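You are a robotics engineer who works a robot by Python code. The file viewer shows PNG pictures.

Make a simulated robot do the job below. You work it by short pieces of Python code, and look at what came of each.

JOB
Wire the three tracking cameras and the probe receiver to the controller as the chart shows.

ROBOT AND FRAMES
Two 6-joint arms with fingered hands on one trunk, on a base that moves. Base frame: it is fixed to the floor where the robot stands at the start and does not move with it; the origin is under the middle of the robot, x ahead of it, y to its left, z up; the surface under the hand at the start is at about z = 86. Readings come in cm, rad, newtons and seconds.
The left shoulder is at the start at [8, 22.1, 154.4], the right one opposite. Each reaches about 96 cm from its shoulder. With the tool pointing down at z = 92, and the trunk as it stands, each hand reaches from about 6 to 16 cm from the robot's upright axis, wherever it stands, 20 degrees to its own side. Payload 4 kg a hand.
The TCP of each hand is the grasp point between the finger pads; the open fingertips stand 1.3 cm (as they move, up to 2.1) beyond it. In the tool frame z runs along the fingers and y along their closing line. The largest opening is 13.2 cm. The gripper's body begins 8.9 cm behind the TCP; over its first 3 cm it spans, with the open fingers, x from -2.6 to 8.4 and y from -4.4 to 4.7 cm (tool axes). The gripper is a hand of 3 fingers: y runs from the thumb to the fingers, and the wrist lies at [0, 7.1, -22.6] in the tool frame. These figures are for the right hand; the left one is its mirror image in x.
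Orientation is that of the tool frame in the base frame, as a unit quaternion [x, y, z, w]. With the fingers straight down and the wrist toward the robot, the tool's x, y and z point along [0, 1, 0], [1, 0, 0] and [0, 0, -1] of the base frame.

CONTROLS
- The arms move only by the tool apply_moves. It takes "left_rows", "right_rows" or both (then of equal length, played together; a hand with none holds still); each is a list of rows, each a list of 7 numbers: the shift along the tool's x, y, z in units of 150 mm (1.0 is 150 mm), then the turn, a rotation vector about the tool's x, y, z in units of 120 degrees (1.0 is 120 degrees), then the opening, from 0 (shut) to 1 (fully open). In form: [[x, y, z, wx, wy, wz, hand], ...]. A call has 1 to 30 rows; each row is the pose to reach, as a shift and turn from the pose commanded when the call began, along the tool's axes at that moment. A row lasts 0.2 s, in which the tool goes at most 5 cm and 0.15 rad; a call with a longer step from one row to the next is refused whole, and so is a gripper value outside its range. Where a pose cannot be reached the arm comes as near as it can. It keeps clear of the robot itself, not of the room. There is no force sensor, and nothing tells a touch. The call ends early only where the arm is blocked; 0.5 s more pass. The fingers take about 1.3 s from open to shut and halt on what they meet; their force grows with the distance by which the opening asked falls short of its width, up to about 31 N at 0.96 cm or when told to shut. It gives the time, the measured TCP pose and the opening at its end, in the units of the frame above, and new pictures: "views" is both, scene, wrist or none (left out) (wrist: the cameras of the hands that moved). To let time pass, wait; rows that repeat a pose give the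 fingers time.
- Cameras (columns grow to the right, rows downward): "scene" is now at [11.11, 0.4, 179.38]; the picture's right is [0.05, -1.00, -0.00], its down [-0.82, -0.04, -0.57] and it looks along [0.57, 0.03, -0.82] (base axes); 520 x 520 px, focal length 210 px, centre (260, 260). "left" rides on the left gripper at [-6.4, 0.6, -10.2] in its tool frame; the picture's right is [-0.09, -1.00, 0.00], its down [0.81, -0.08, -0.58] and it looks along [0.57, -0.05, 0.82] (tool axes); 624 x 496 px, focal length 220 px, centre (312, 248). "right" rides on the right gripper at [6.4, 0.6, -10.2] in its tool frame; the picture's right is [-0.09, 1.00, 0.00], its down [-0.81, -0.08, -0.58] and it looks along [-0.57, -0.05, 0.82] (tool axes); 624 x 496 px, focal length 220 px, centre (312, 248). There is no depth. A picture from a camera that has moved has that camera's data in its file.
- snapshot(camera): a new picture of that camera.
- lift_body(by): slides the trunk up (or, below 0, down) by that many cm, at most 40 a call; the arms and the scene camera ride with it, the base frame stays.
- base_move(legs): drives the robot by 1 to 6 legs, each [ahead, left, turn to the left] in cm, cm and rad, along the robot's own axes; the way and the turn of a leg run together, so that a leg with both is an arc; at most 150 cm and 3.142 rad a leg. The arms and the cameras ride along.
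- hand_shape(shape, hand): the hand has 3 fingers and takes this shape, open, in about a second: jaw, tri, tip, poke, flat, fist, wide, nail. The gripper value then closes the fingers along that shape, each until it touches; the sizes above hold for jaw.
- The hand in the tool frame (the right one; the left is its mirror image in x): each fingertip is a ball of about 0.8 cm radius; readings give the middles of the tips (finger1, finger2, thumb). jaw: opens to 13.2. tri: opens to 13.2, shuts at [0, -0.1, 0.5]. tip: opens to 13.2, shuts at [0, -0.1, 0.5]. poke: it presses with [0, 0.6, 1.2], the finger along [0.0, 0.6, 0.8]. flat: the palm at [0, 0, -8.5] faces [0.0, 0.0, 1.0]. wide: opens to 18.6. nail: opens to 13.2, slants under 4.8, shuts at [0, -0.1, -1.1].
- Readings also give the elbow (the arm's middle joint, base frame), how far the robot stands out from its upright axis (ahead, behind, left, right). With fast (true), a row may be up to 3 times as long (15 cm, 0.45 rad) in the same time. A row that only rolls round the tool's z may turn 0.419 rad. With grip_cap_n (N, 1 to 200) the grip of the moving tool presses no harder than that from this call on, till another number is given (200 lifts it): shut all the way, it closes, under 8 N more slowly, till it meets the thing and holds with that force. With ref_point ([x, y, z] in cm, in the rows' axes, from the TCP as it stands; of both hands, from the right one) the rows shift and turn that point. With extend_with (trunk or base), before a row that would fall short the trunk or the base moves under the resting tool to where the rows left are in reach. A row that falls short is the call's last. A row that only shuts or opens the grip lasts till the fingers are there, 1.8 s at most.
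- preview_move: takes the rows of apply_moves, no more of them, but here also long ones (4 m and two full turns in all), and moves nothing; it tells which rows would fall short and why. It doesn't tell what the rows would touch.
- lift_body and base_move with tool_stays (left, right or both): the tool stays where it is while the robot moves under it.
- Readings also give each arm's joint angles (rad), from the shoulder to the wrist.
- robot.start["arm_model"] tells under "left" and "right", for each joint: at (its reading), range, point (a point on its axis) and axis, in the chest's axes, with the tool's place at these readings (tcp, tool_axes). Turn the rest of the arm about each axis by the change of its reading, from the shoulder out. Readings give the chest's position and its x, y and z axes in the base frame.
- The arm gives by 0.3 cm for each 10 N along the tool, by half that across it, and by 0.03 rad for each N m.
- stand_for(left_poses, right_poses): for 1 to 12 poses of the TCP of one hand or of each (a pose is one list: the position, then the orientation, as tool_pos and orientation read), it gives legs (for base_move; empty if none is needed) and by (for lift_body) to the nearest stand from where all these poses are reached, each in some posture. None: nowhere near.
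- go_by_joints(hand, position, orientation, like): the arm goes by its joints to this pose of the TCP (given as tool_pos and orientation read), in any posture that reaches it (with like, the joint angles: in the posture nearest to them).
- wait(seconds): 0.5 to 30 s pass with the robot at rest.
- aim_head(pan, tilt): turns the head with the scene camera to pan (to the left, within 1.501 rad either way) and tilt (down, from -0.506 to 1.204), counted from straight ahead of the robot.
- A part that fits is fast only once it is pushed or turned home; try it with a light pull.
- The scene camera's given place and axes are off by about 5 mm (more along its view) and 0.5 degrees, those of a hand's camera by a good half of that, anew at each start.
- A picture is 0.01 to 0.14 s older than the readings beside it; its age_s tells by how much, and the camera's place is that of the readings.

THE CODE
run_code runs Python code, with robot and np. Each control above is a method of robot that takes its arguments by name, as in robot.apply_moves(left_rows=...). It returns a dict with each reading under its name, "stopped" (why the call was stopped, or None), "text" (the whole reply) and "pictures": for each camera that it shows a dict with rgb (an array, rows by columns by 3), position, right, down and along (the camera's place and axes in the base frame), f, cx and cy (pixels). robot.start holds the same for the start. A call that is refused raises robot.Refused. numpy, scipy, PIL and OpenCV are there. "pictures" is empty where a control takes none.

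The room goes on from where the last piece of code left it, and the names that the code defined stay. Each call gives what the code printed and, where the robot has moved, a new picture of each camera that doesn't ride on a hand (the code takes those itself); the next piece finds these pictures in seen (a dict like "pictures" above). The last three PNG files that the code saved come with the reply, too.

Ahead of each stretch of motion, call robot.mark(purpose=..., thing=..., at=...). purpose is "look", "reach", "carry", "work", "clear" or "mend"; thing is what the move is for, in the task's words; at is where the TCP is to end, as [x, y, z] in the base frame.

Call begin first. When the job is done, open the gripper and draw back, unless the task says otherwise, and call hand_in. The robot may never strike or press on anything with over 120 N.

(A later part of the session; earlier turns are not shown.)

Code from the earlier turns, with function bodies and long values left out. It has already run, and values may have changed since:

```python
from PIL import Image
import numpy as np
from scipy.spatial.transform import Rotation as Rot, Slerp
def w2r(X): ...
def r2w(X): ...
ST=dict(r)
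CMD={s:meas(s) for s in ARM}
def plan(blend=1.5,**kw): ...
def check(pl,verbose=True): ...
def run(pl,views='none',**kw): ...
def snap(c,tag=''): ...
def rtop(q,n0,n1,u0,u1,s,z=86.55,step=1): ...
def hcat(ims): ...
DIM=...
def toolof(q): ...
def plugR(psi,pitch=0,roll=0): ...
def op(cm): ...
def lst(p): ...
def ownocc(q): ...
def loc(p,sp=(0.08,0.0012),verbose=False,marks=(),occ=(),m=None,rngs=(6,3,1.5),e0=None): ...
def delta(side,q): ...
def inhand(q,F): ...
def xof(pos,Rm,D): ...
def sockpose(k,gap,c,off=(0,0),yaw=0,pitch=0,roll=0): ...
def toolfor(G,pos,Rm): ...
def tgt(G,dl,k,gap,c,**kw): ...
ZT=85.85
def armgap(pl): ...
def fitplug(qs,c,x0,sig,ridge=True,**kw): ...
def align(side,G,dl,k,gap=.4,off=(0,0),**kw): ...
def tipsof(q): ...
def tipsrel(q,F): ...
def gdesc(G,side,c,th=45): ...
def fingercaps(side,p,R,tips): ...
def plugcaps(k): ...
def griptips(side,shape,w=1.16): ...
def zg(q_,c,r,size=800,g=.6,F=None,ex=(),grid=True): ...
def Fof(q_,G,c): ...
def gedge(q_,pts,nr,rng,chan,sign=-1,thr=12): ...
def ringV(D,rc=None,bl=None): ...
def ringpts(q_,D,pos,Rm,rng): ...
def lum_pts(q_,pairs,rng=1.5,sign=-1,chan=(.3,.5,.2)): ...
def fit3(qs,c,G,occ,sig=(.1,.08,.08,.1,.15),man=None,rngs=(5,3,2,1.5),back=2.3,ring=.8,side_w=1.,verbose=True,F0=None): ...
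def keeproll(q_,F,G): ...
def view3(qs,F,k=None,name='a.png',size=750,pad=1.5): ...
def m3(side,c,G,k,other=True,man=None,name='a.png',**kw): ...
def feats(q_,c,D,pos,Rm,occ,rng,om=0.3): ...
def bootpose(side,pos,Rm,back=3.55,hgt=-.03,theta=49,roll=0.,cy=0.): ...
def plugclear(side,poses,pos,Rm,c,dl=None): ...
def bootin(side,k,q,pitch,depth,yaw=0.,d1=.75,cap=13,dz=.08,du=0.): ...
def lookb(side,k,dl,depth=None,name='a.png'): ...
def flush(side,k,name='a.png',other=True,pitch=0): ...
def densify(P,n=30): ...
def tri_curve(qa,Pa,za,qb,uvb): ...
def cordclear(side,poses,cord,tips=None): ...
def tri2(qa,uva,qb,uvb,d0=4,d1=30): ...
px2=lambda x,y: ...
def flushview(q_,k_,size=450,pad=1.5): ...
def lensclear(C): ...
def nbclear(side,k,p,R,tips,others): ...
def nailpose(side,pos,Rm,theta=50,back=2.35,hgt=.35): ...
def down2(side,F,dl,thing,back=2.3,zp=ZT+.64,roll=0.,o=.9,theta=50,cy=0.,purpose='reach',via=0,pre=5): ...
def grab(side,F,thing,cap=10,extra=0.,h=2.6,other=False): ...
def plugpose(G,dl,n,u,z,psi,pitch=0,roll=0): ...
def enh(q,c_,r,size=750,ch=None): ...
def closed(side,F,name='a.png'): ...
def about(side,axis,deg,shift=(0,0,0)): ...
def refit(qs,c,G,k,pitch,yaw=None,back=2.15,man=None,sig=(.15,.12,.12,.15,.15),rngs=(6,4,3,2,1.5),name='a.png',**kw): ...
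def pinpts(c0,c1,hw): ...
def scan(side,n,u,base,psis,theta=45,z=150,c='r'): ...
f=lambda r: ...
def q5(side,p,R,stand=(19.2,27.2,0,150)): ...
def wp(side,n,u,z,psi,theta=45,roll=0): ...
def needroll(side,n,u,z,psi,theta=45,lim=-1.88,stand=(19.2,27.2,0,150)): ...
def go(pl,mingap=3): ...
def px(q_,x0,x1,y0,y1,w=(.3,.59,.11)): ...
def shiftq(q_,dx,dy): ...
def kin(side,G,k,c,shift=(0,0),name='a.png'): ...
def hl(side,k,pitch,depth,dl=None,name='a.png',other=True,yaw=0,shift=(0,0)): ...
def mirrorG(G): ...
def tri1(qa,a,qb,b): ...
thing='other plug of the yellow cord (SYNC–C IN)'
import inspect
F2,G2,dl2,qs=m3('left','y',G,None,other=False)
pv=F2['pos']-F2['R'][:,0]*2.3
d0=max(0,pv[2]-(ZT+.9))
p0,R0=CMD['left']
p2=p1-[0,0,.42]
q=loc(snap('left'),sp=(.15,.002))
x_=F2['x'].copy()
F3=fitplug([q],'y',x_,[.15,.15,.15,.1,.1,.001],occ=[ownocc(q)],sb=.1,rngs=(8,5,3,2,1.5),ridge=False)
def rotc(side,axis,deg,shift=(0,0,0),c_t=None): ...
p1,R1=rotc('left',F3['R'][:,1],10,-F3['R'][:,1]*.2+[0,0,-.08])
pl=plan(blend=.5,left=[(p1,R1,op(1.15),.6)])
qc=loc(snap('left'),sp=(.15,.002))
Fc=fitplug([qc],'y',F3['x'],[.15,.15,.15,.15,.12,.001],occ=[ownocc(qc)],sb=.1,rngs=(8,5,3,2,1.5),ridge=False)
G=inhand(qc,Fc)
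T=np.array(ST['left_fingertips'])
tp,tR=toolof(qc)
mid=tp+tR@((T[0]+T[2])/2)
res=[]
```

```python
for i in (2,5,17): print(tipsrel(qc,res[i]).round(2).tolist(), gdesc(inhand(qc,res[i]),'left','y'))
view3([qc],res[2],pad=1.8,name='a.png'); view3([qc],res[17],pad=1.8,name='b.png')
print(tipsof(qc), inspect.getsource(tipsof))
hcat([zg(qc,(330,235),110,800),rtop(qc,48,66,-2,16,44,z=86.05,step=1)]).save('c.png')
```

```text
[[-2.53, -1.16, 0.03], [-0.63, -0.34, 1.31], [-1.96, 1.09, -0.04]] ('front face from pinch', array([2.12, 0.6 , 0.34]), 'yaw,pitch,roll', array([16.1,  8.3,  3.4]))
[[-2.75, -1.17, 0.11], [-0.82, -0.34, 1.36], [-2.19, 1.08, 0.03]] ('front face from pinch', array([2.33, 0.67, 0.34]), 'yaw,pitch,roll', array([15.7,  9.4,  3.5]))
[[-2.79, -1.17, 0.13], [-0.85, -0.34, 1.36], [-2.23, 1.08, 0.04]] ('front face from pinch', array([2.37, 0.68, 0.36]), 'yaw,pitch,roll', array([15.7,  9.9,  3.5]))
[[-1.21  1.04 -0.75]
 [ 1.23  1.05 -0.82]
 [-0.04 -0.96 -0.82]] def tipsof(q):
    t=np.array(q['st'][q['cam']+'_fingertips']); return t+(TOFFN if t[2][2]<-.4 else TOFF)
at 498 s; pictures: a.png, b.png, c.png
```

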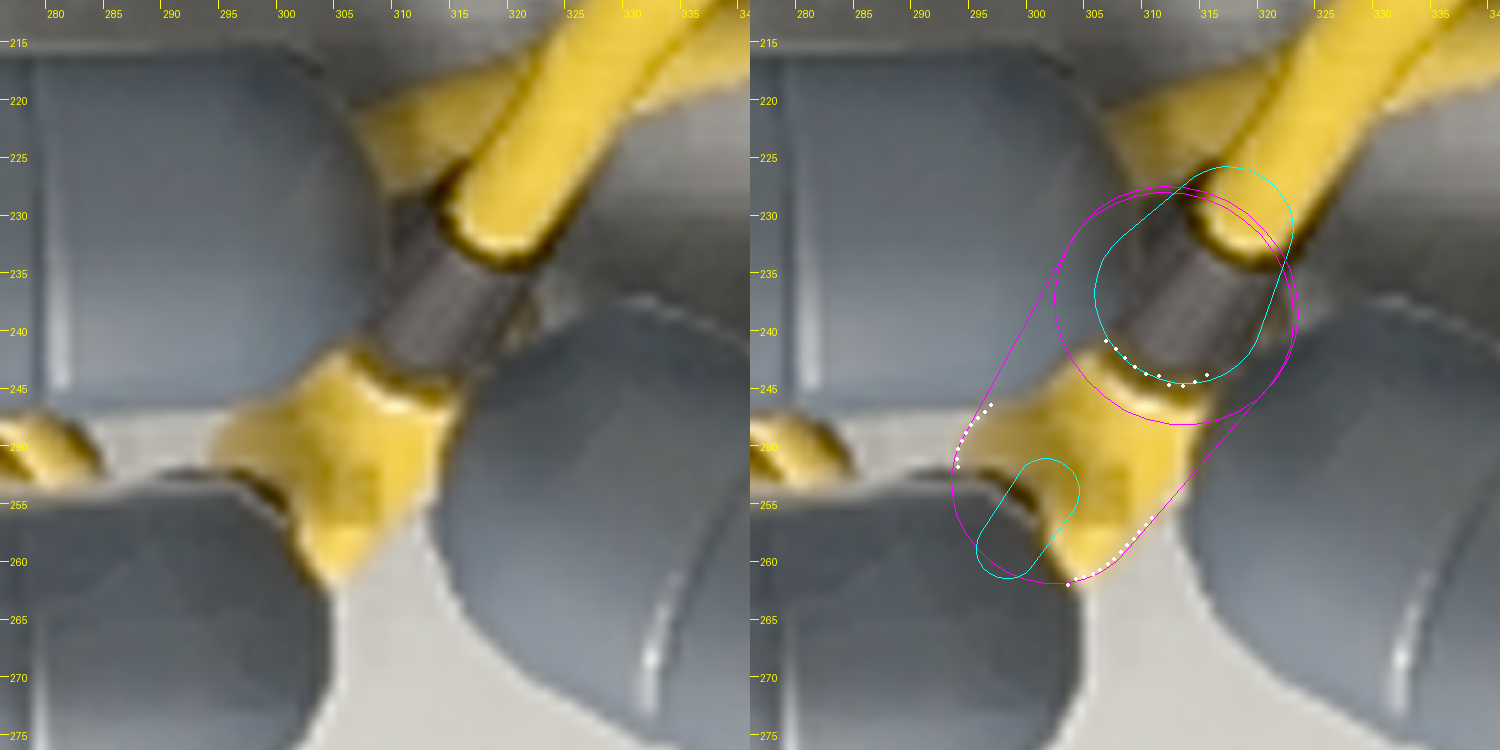

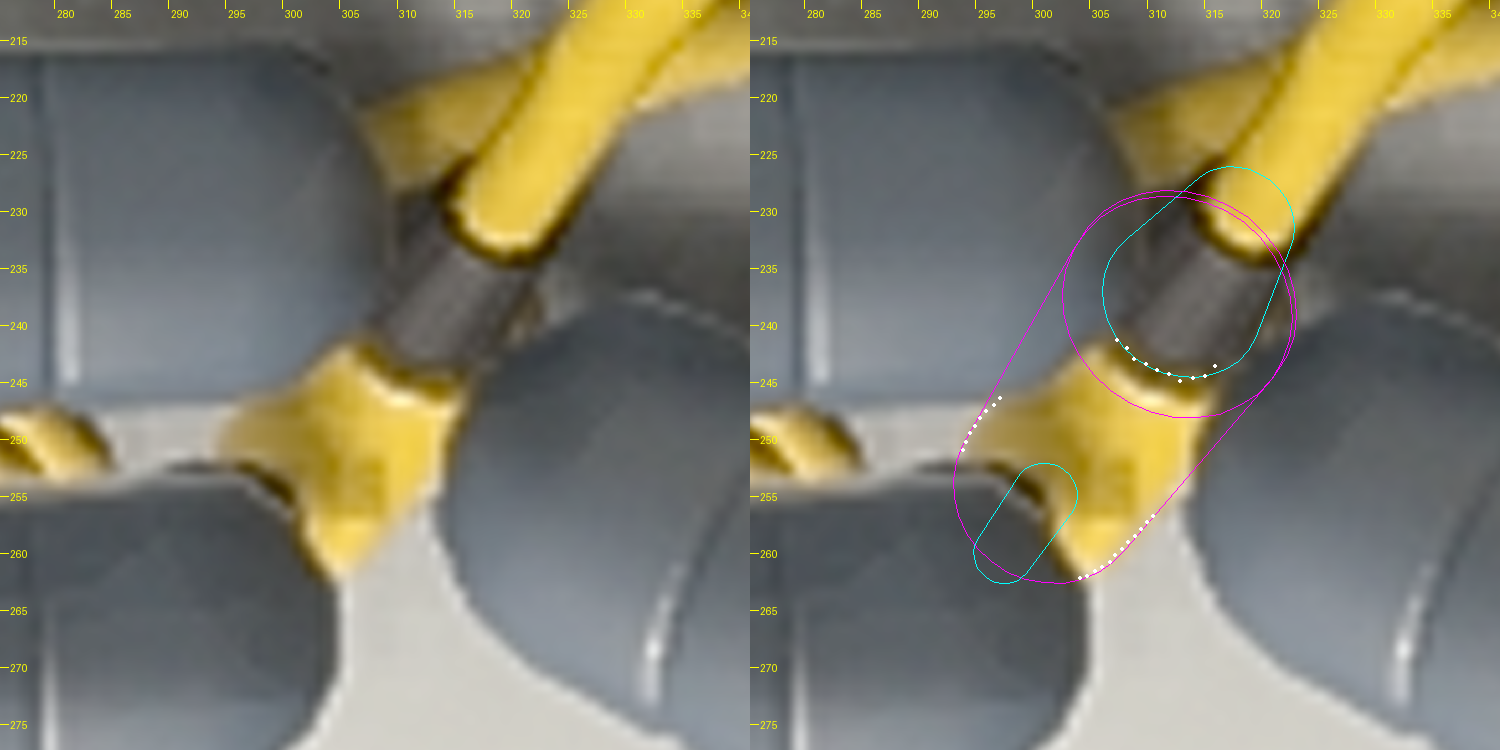

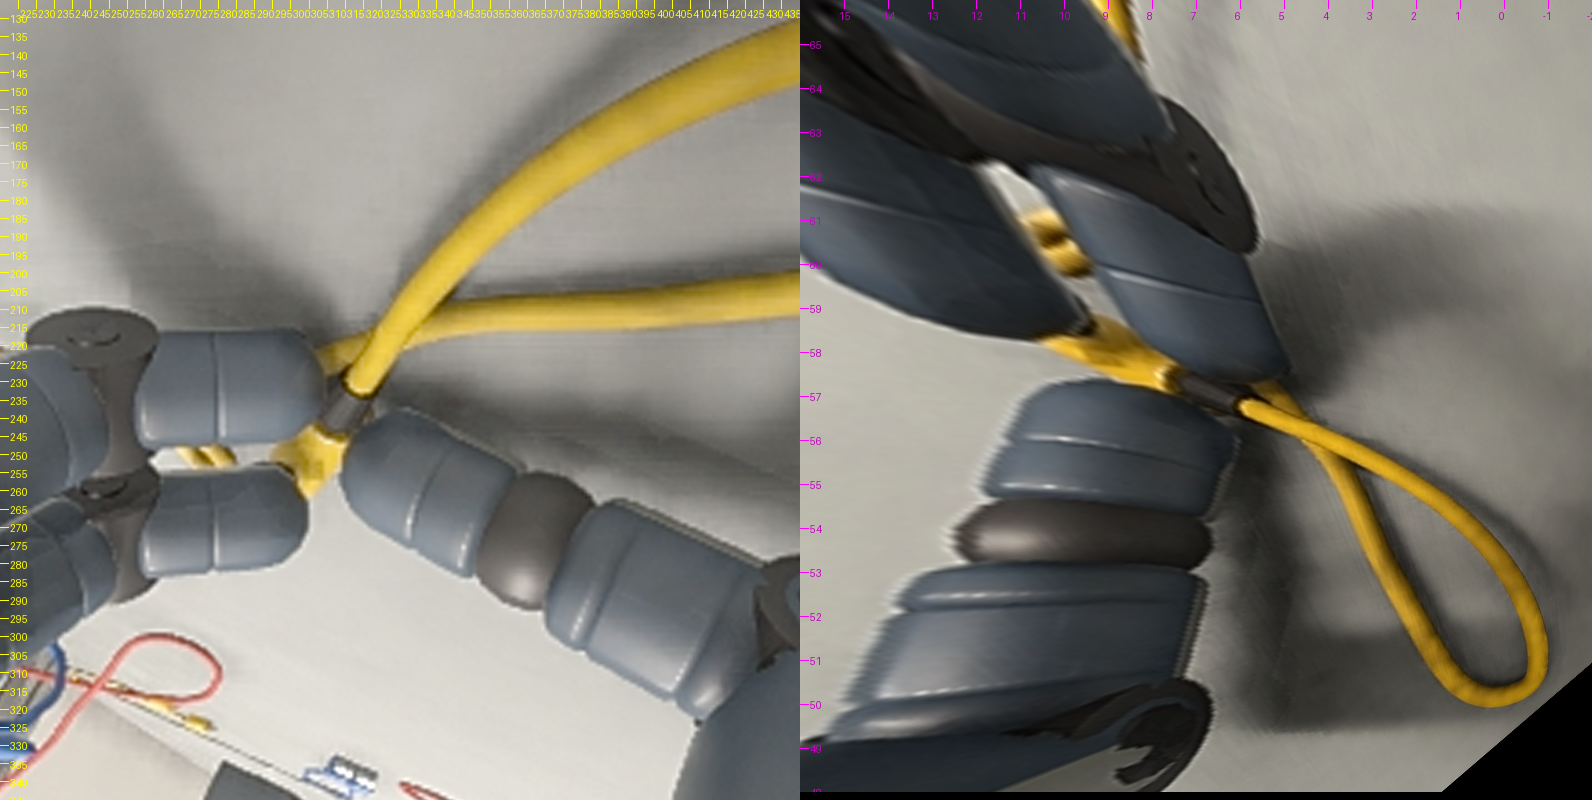

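```python
Gm=inhand(qc,res[5]); G=Gm; tips=tipsof(qc)
for ro in (-10,-5,0,5,10,15):
    for gap in (.2,-.7,-1.36):
        p_,R_=toolfor(G,*sockpose('C IN',gap,'y',roll=np.radians(ro)))
        print(ro,gap,f(nbclear('left','C IN',p_,R_,tips,['C DATA','C OUT'])))
```

```text
-10 0.2 [-1.04, 1.01, 1.25, 1.58]
-10 -0.7 [-1.13, 0.75, 0.35, 1.04]
-10 -1.36 [-1.17, 0.63, -0.31, 0.76]
-5 0.2 [-0.69, 0.74, 1.25, 1.89]
-5 -0.7 [-0.81, 0.48, 0.35, 1.43]
-5 -1.36 [-0.91, 0.35, -0.31, 1.19]
0 0.2 [-0.33, 0.47, 1.25, 2.21]
0 -0.7 [-0.47, 0.23, 0.35, 1.82]
0 -1.36 [-0.63, 0.08, -0.31, 1.63]
5 0.2 [-0.06, 0.22, 1.25, 2.46]
5 -0.7 [-0.18, -0.0, 0.35, 2.21]
5 -1.36 [-0.47, -0.17, -0.31, 2.06]
10 0.2 [0.24, -0.01, 1.25, 2.6]
10 -0.7 [0.1, -0.21, 0.35, 2.45]
10 -1.36 [-0.27, -0.4, -0.31, 2.45]
15 0.2 [0.5, -0.19, 1.25, 2.7]
15 -0.7 [0.26, -0.36, 0.35, 2.56]
15 -1.36 [-0.04, -0.58, -0.31, 2.25]
at 498 s; pictures: none, as the robot has not moved
```

```python
k='C IN'; p0,R0=CMD['left']; dl0=(r2w([.05,.15,.1]),np.eye(3))
a1=plugpose(G,dl0,64,7,96,25,0,3); a2=plugpose(G,dl0,73,7.1,104.4,0,0,7); a3=tgt(G,dl0,k,3.,'y',off=(0,.7),roll=np.radians(7))
pl=plan(blend=2.,left=[(p0+[0,0,2.],R0,0.,.3),(*a1,0.,.8),(*a2,0.,.7),(*a3,0.,.6)])
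cordC=np.array([r2w(v) for v in densify(np.array([(83,2.9,102.75),(81,3.3,102.2),(79,4.4,100.5),(77,6,98),(73.6,12,94)]))]) if False else np.vstack([np.linspace(r2w(a),r2w(b),8) for a,b in zip([(83,2.9,102.75),(81,3.3,102.2),(79,4.4,100.5),(77,6,98)],[(81,3.3,102.2),(79,4.4,100.5),(77,6,98),(73.6,12,94)])])
print(check(pl),armgap(pl),cordclear('left',pl['left'],cordC,tips))
```

```text
left rows 19 min margin [1.07 1.12 0.82 2.17 0.06 2.15] max step 0.15 end q [-0.48  0.24  0.    1.47 -0.68 -1.65 -0.73]
True 10.0 [14.1, 14.0, 13.7, 13.0, 12.4, 12.0, 11.6, 11.3, 11.0, 10.2, 9.1, 8.2, 7.6, 7.2, 6.0, 4.4, 2.7, 1.7, 1.3]
at 498 s; pictures: none, as the robot has not moved
```

```python
a1=plugpose(G,dl0,64,7,96,25,0,-6)
pl=plan(blend=2.,left=[(p0+[0,0,2.],R0,0.,.3),(*a1,0.,.8),(*a2,0.,.7),(*a3,0.,.6)])
if check(pl):
    robot.mark(purpose='carry',thing=thing+' to C IN',at=lst(a3[0]))
    run(pl,grip_cap_n=8)
    F2,G2,dl2,qs=m3('left','y',G,k,other=True,side_w=.0001)
    hcat([Image.fromarray(qs[0]['rgb']).resize((880,700)),Image.fromarray(qs[1]['rgb']).resize((880,700))]).save('b.png')
```

```text
left rows 20 min margin [1.07 1.05 0.81 2.18 0.11 2.15] max step 0.14 end q [-0.48  0.24  0.    1.47 -0.68 -1.65 -0.73]
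left t 502.5 rig [ 80.44   7.17 103.08] err [-0.04  0.12 -0.01] rot [ 0.   -0.12  0.15] open 0.08
pivot shift [-0.01 -0.1  -0.03] yaw,pitch [3.9 1.6] tip sd [0.061 0.028 0.136] n [35, 19] rms 0.22
tip-socket [-3.    0.07  0.63] ypr [3.9 1.6 0. ] | if unmoved in hand [-2.98 -0.07  0.57]
front face from pinch [2.3  0.71 0.37] yaw,pitch,roll [19.5 10.6  2.8] tips rel [[-2.72, -1.05, -0.15], [-0.98, -0.12, 1.27], [-2.17, 1.05, 0.36]]
true-cmd [ 0.07  0.07 -0.04] tips [[-1.22, 0.97, -0.87], [1.16, 0.6, -1.24], [-0.03, -0.83, -1.38]]
at 502 s; pictures: scene, a.png, b.png
```

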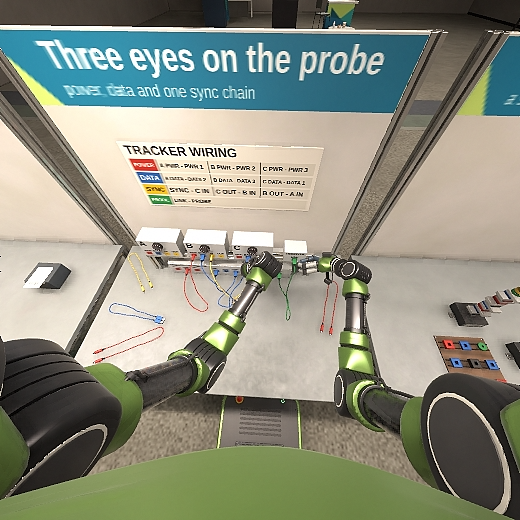

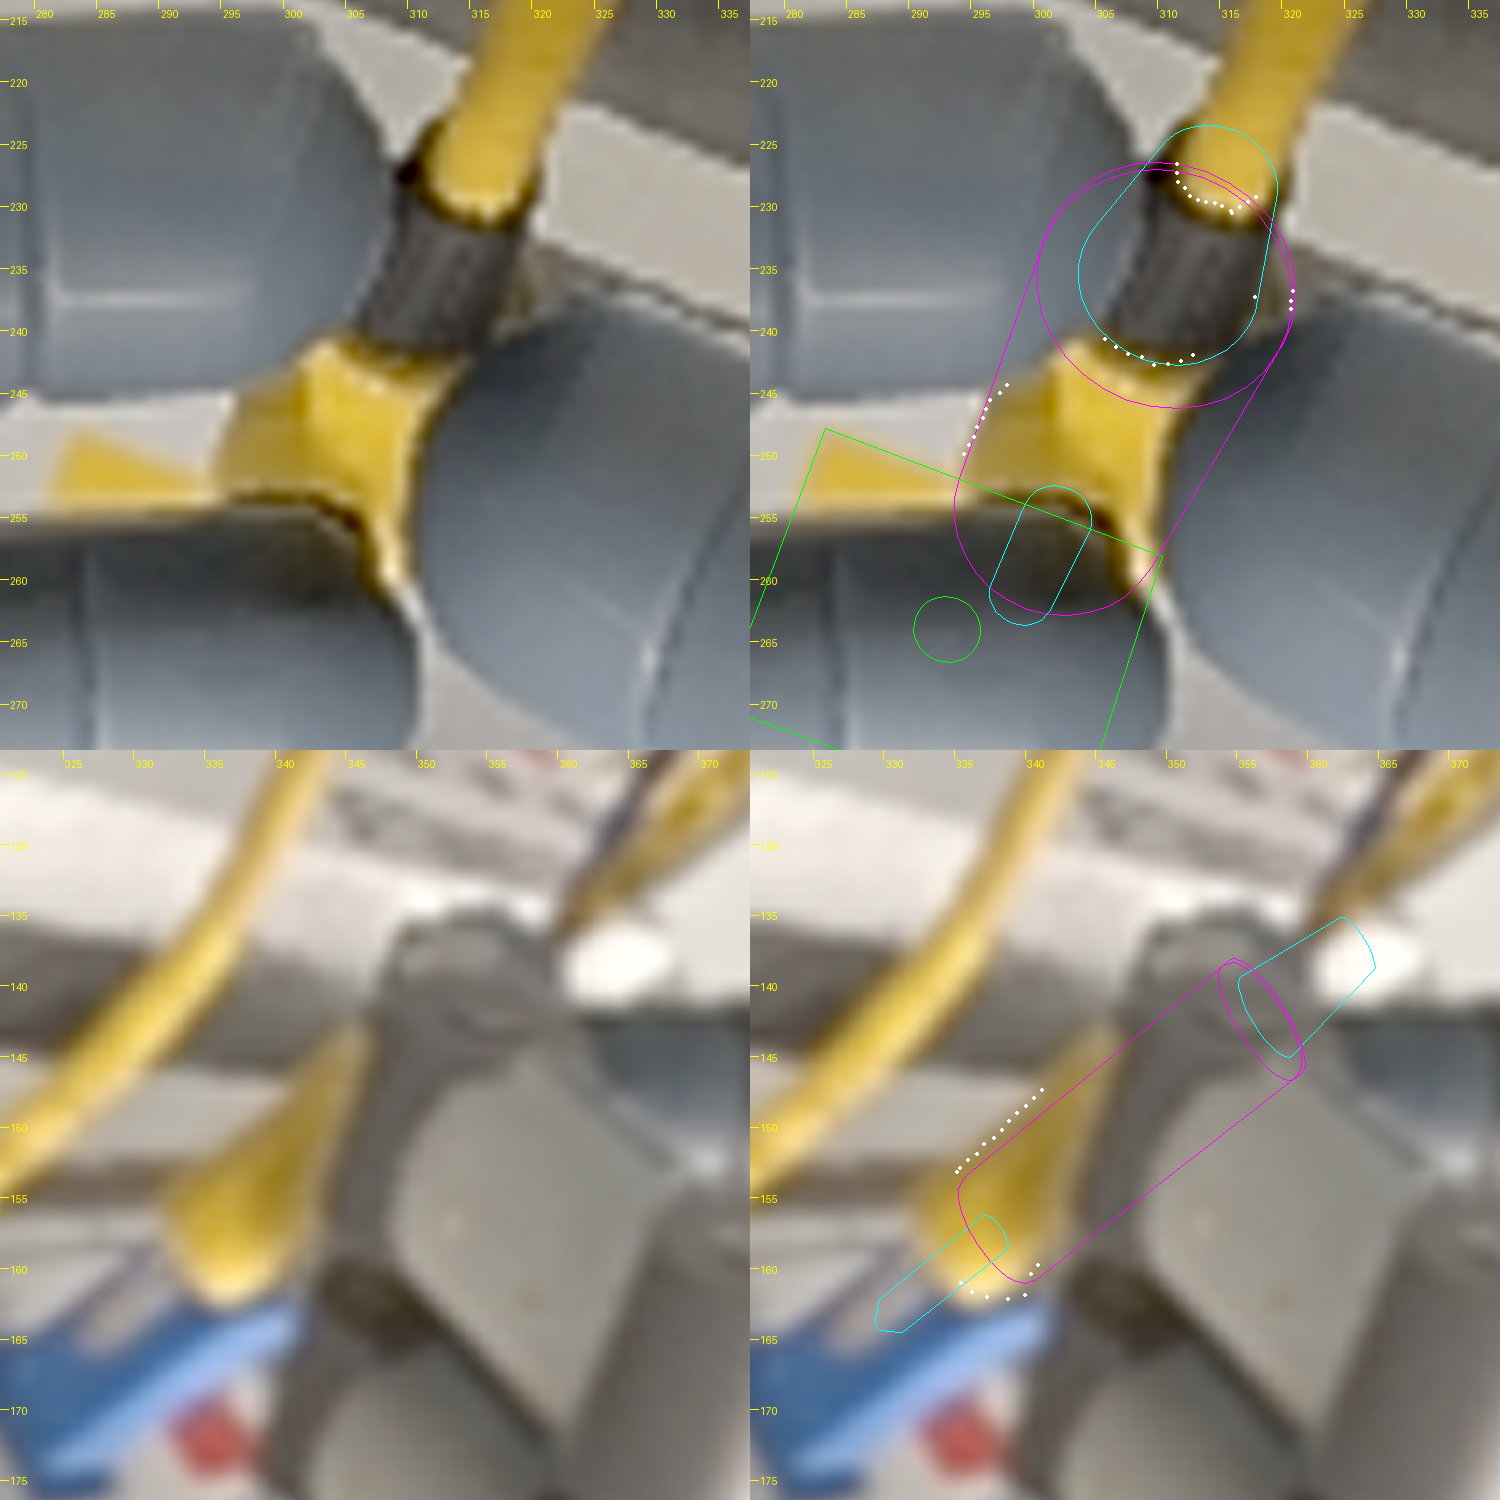

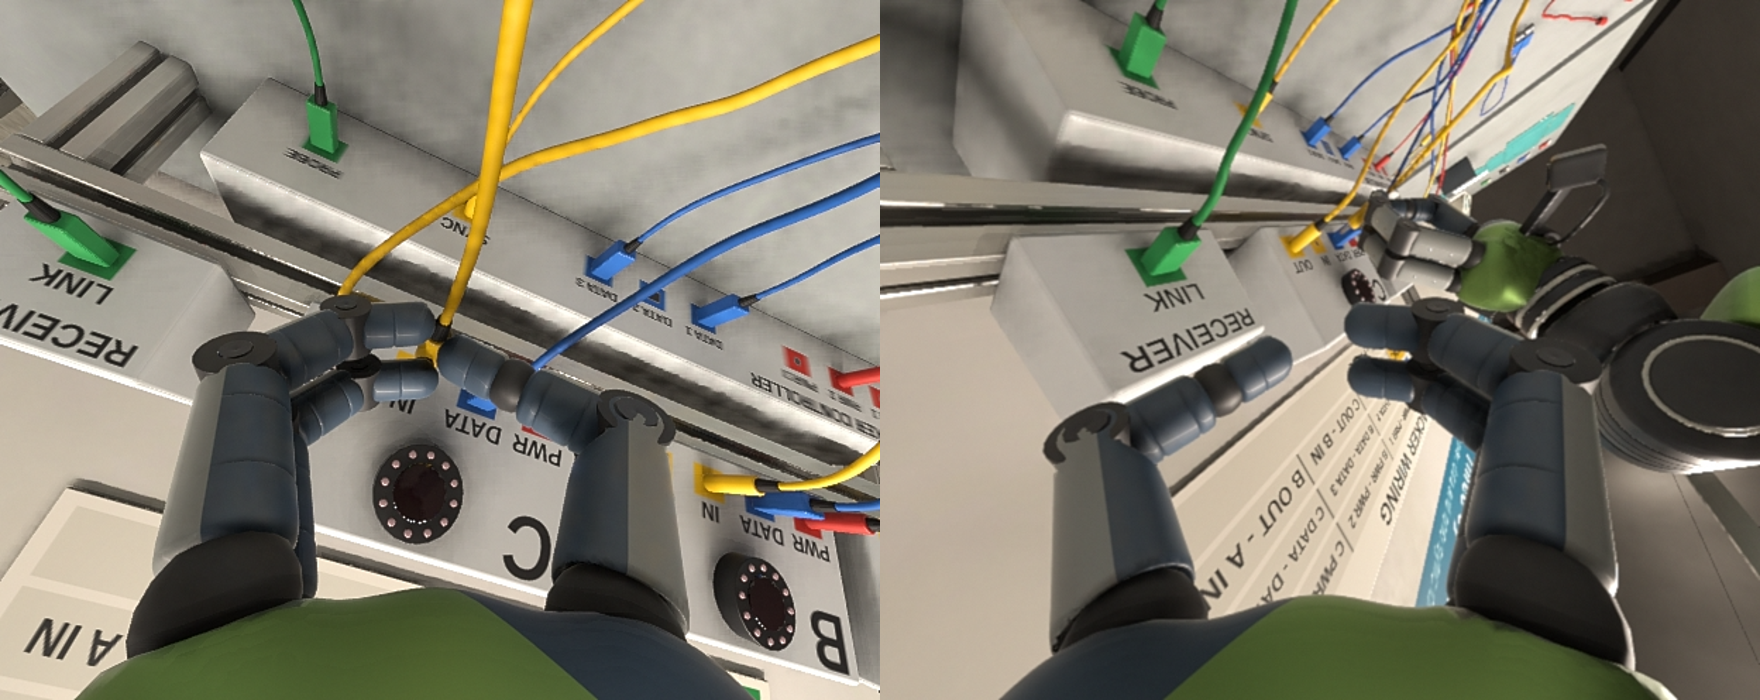

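```python
qs2=[qs[0],shiftq(qs[1],.45,0)]
F3,G3=refit(qs2,'y',G2,k,1.6,back=2.4,sig=(.35,.12,.15,.15,.15))
px(qs[1],322,336,153,170)
```

```text
pivot shift [ 0.48  0.06 -0.2 ] yaw,pitch [3.2 3.5] tip sd [0.026 0.031 0.026] n [35, 40] rms 0.33
tip-socket [-2.52  0.08  0.56] ypr [3.2 3.5 0. ]
front face from pinch [2.76 0.86 0.33] yaw,pitch,roll [19.  12.5  2.9] tips rel [[-3.18, -1.09, 0.08], [-1.4, -0.13, 1.44], [-2.63, 1.02, 0.57]]
     322.5 323.5 324.5 325.5 326.5 327.5 328.5 329.5 330.5 331.5 332.5 333.5 334.5 335.5
153.5   101    71    62    65    66    68    64    61    60    61    72    87    90    94
154.5    59    56    57    57    57    59    60    61    61    69    84    93    99   106
155.5    69    73    71    70    71    75    78    79    84    92    95   100   112   120
156.5   113   117   120   117   114   112   122   126   129   127   113   115   125   129
157.5   140   143   148   144   136   126   132   138   137   127   126   129   132   134
158.5   125   124   124   122   118   113   115   105    96   102   129   139   139   149
159.5   122   128   133   139   143   142   132   100    88   110   116   134   154   168
160.5   145   149   154   159   154   133   100    90    99   107   106   124   157   187
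161.5   147   153   157   150   122    89    82   100   111   118   113   100   125   182
162.5   148   152   144   111    80    83   101   113   120   120    96    69    74   113
163.5   144   129    94    70    73    98   114   117   110    88    67    54    51    61
164.5   100    79    60    64    83   101   110   103    81    62    56    55    62    81
165.5    60    56    58    65    84    94    89    74    61    56    58    68    92   119
166.5    59    58    56    59    64    67    63    57    57    62    76   101   127   145
167.5    61    56    56    57    55    56    54    54    62    83   112   136   148   151
168.5    54    55    56    54    55    54    55    63    87   117   134   140   141   130
169.5    50    55    54    55    53    56    70    95   120   132   135   120    99    93
at 502 s; pictures: a.png
```

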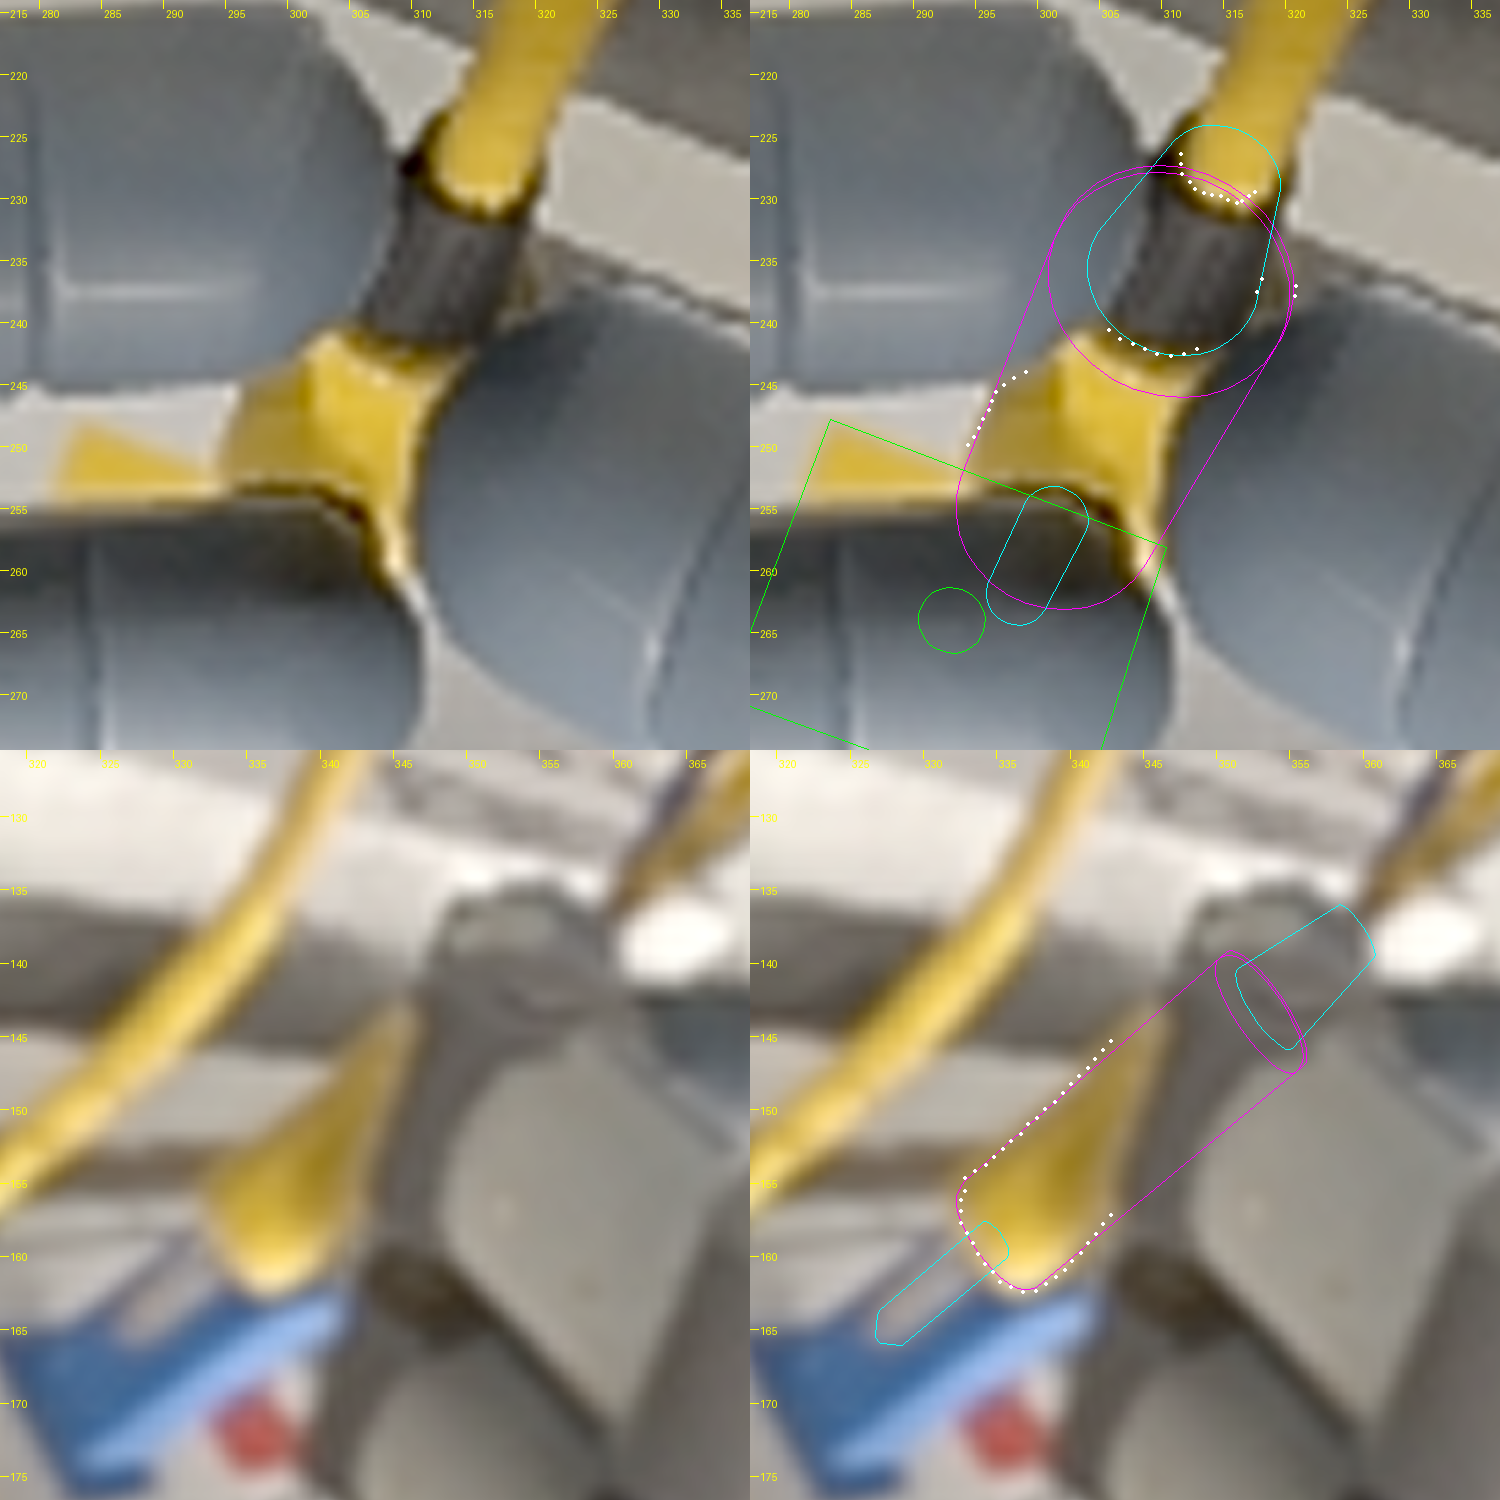

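```python
tips=np.array(ST['left_fingertips'])
for ro in (0,4,8):
    for gap in (.2,-.7,-1.36):
        p_,R_=toolfor(G3,*sockpose('C IN',gap,'y',roll=np.radians(ro),yaw=np.radians(2),pitch=np.radians(3)))
        print(ro,gap,f(nbclear('left','C IN',p_,R_,tips,['C DATA','C OUT'])))
print(gdesc(G3,'left','y'))
kw=dict(roll=np.radians(5),yaw=np.radians(2),pitch=np.radians(3))
a0=tgt(G3,dl2,k,1.2,'y',off=(0,.1),**kw); a_=tgt(G3,dl2,k,.3,'y',**kw)
robot.mark(purpose='carry',thing=thing+' to C IN',at=lst(a_[0]))
run(plan(blend=.7,left=[(*a0,0.,.3),(*a_,0.,.2)]))
F4,dl4,qs=kin('left',G3,k,'y',shift=(.45,0),name='b.png')
F5,G5=refit(qs,'y',G3,k,3,back=2.7,sig=(.1,.1,.1,.08,.1),side_w=.0001)
```

```text
0 0.2 [0.21, 0.62, 2.13, 2.33]
0 -0.7 [0.03, 0.52, 1.23, 1.82]
0 -1.36 [-0.03, 0.31, 0.57, 1.49]
4 0.2 [0.49, 0.4, 2.11, 2.45]
4 -0.7 [0.32, 0.3, 1.21, 2.04]
4 -1.36 [0.23, 0.1, 0.55, 1.79]
8 0.2 [0.74, 0.19, 2.1, 2.55]
8 -0.7 [0.6, 0.1, 1.2, 2.16]
8 -1.36 [0.4, -0.09, 0.54, 2.02]
('front face from pinch', array([2.76, 0.86, 0.33]), 'yaw,pitch,roll', array([19. , 12.5,  2.9]))
left t 503.5 rig [ 82.6    7.16 102.76] err [-0.1   0.13  0.2 ] rot [-0.02 -0.    0.06] open 0.08
tip-socket [-0.33 -0.05  0.16] ypr [1.9 3.  4.7] true-cmd [0.04 0.03 0.12] [[-1.22, 0.97, -0.87], [1.16, 0.6, -1.24], [-0.03, -0.83, -1.38]]
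pivot shift [0.01 0.02 0.  ] yaw,pitch [6.6 3.3] tip sd [0.062 0.087 0.155] n [27, 30] rms 0.34
tip-socket [-0.35  0.31  0.18] ypr [6.6 3.3 0. ]
front face from pinch [2.68 1.09 0.34] yaw,pitch,roll [23.8 12.6  1.8] tips rel [[-3.28, -1.07, 0.13], [-1.41, -0.2, 1.44], [-2.55, 1.02, 0.52]]
at 503 s; pictures: scene, b.png, a.png
```

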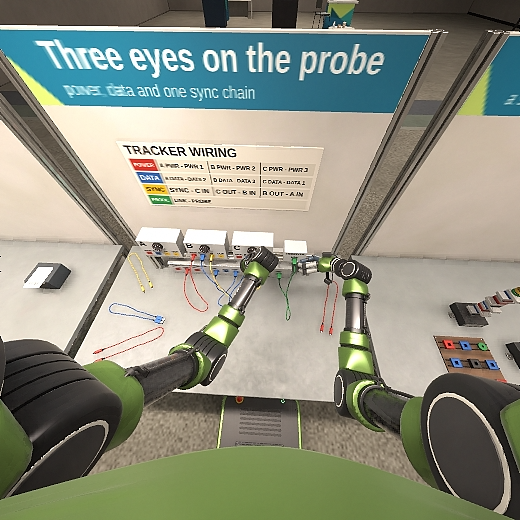

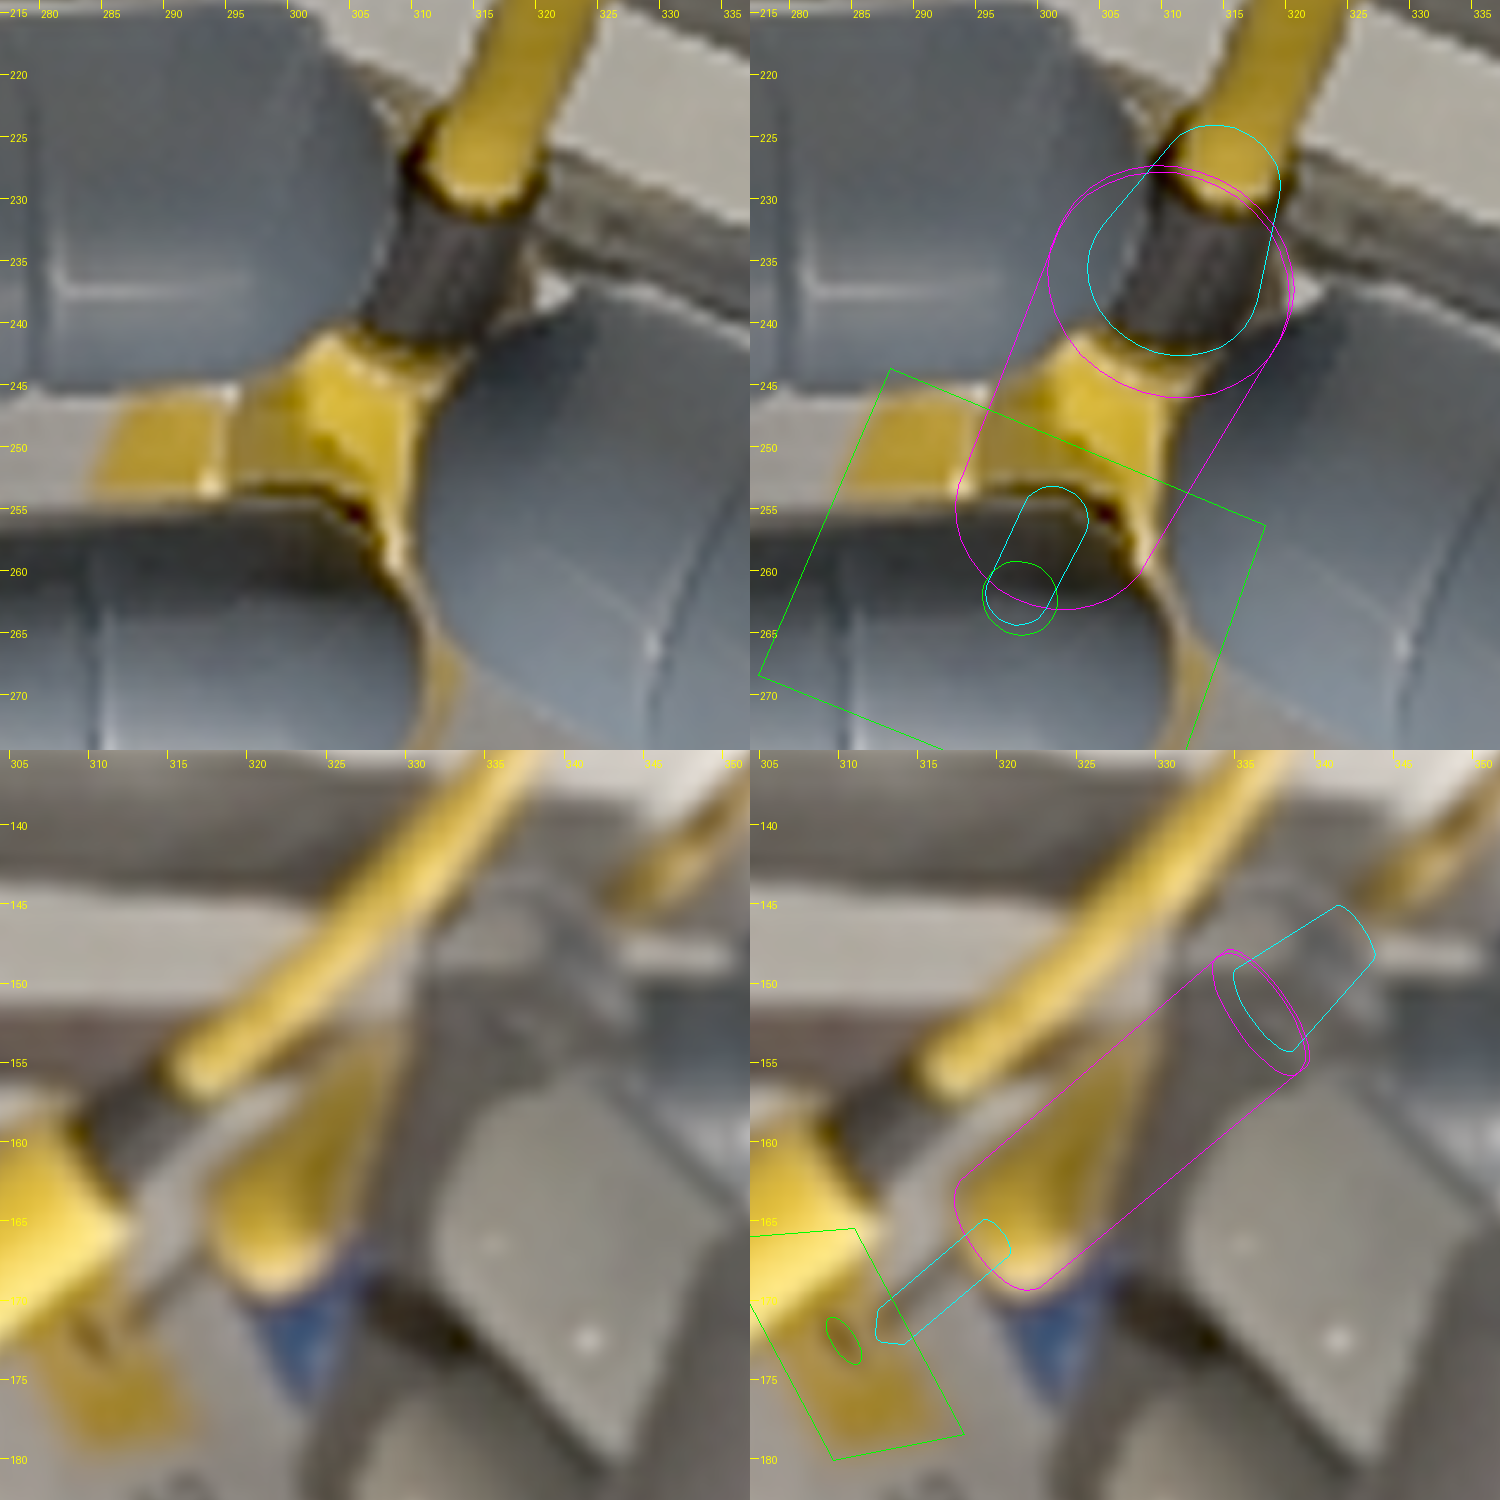

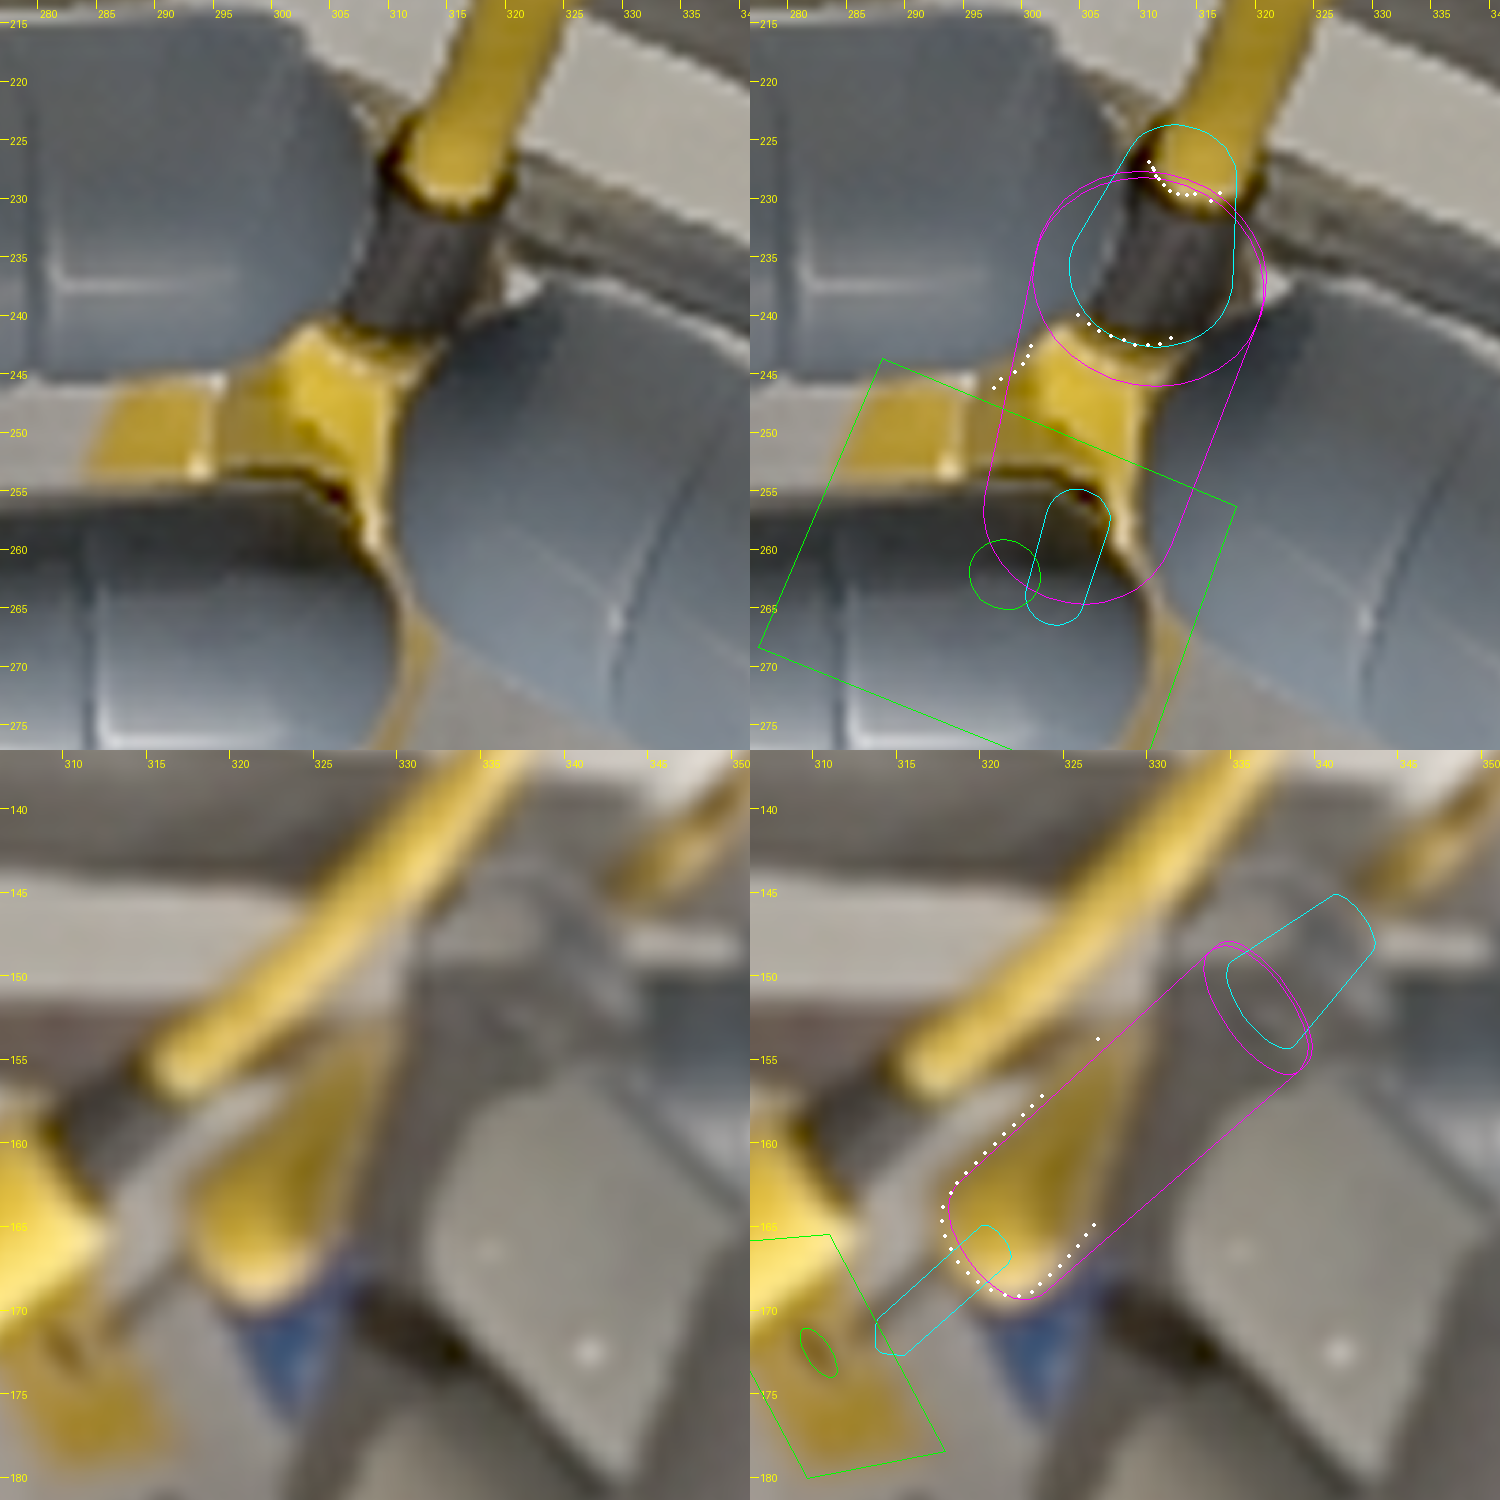

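```python
align('left',G3,dl4,k,gap=.1,**kw)
F4,dl5,qs=kin('left',G3,k,'y',shift=(.45,0),name='b.png')
```

```text
left t 504.1 rig [ 82.87   7.11 102.63] err [-0.06  0.03  0.23] rot [-0.05 -0.01 -0.15] open 0.08
tip-socket [-0.11  0.01 -0.05] ypr [1.8 3.  5.2] true-cmd [0.03 0.05 0.07] [[-1.22, 0.97, -0.87], [1.16, 0.6, -1.24], [-0.03, -0.83, -1.38]]
at 504 s; pictures: scene, b.png
```

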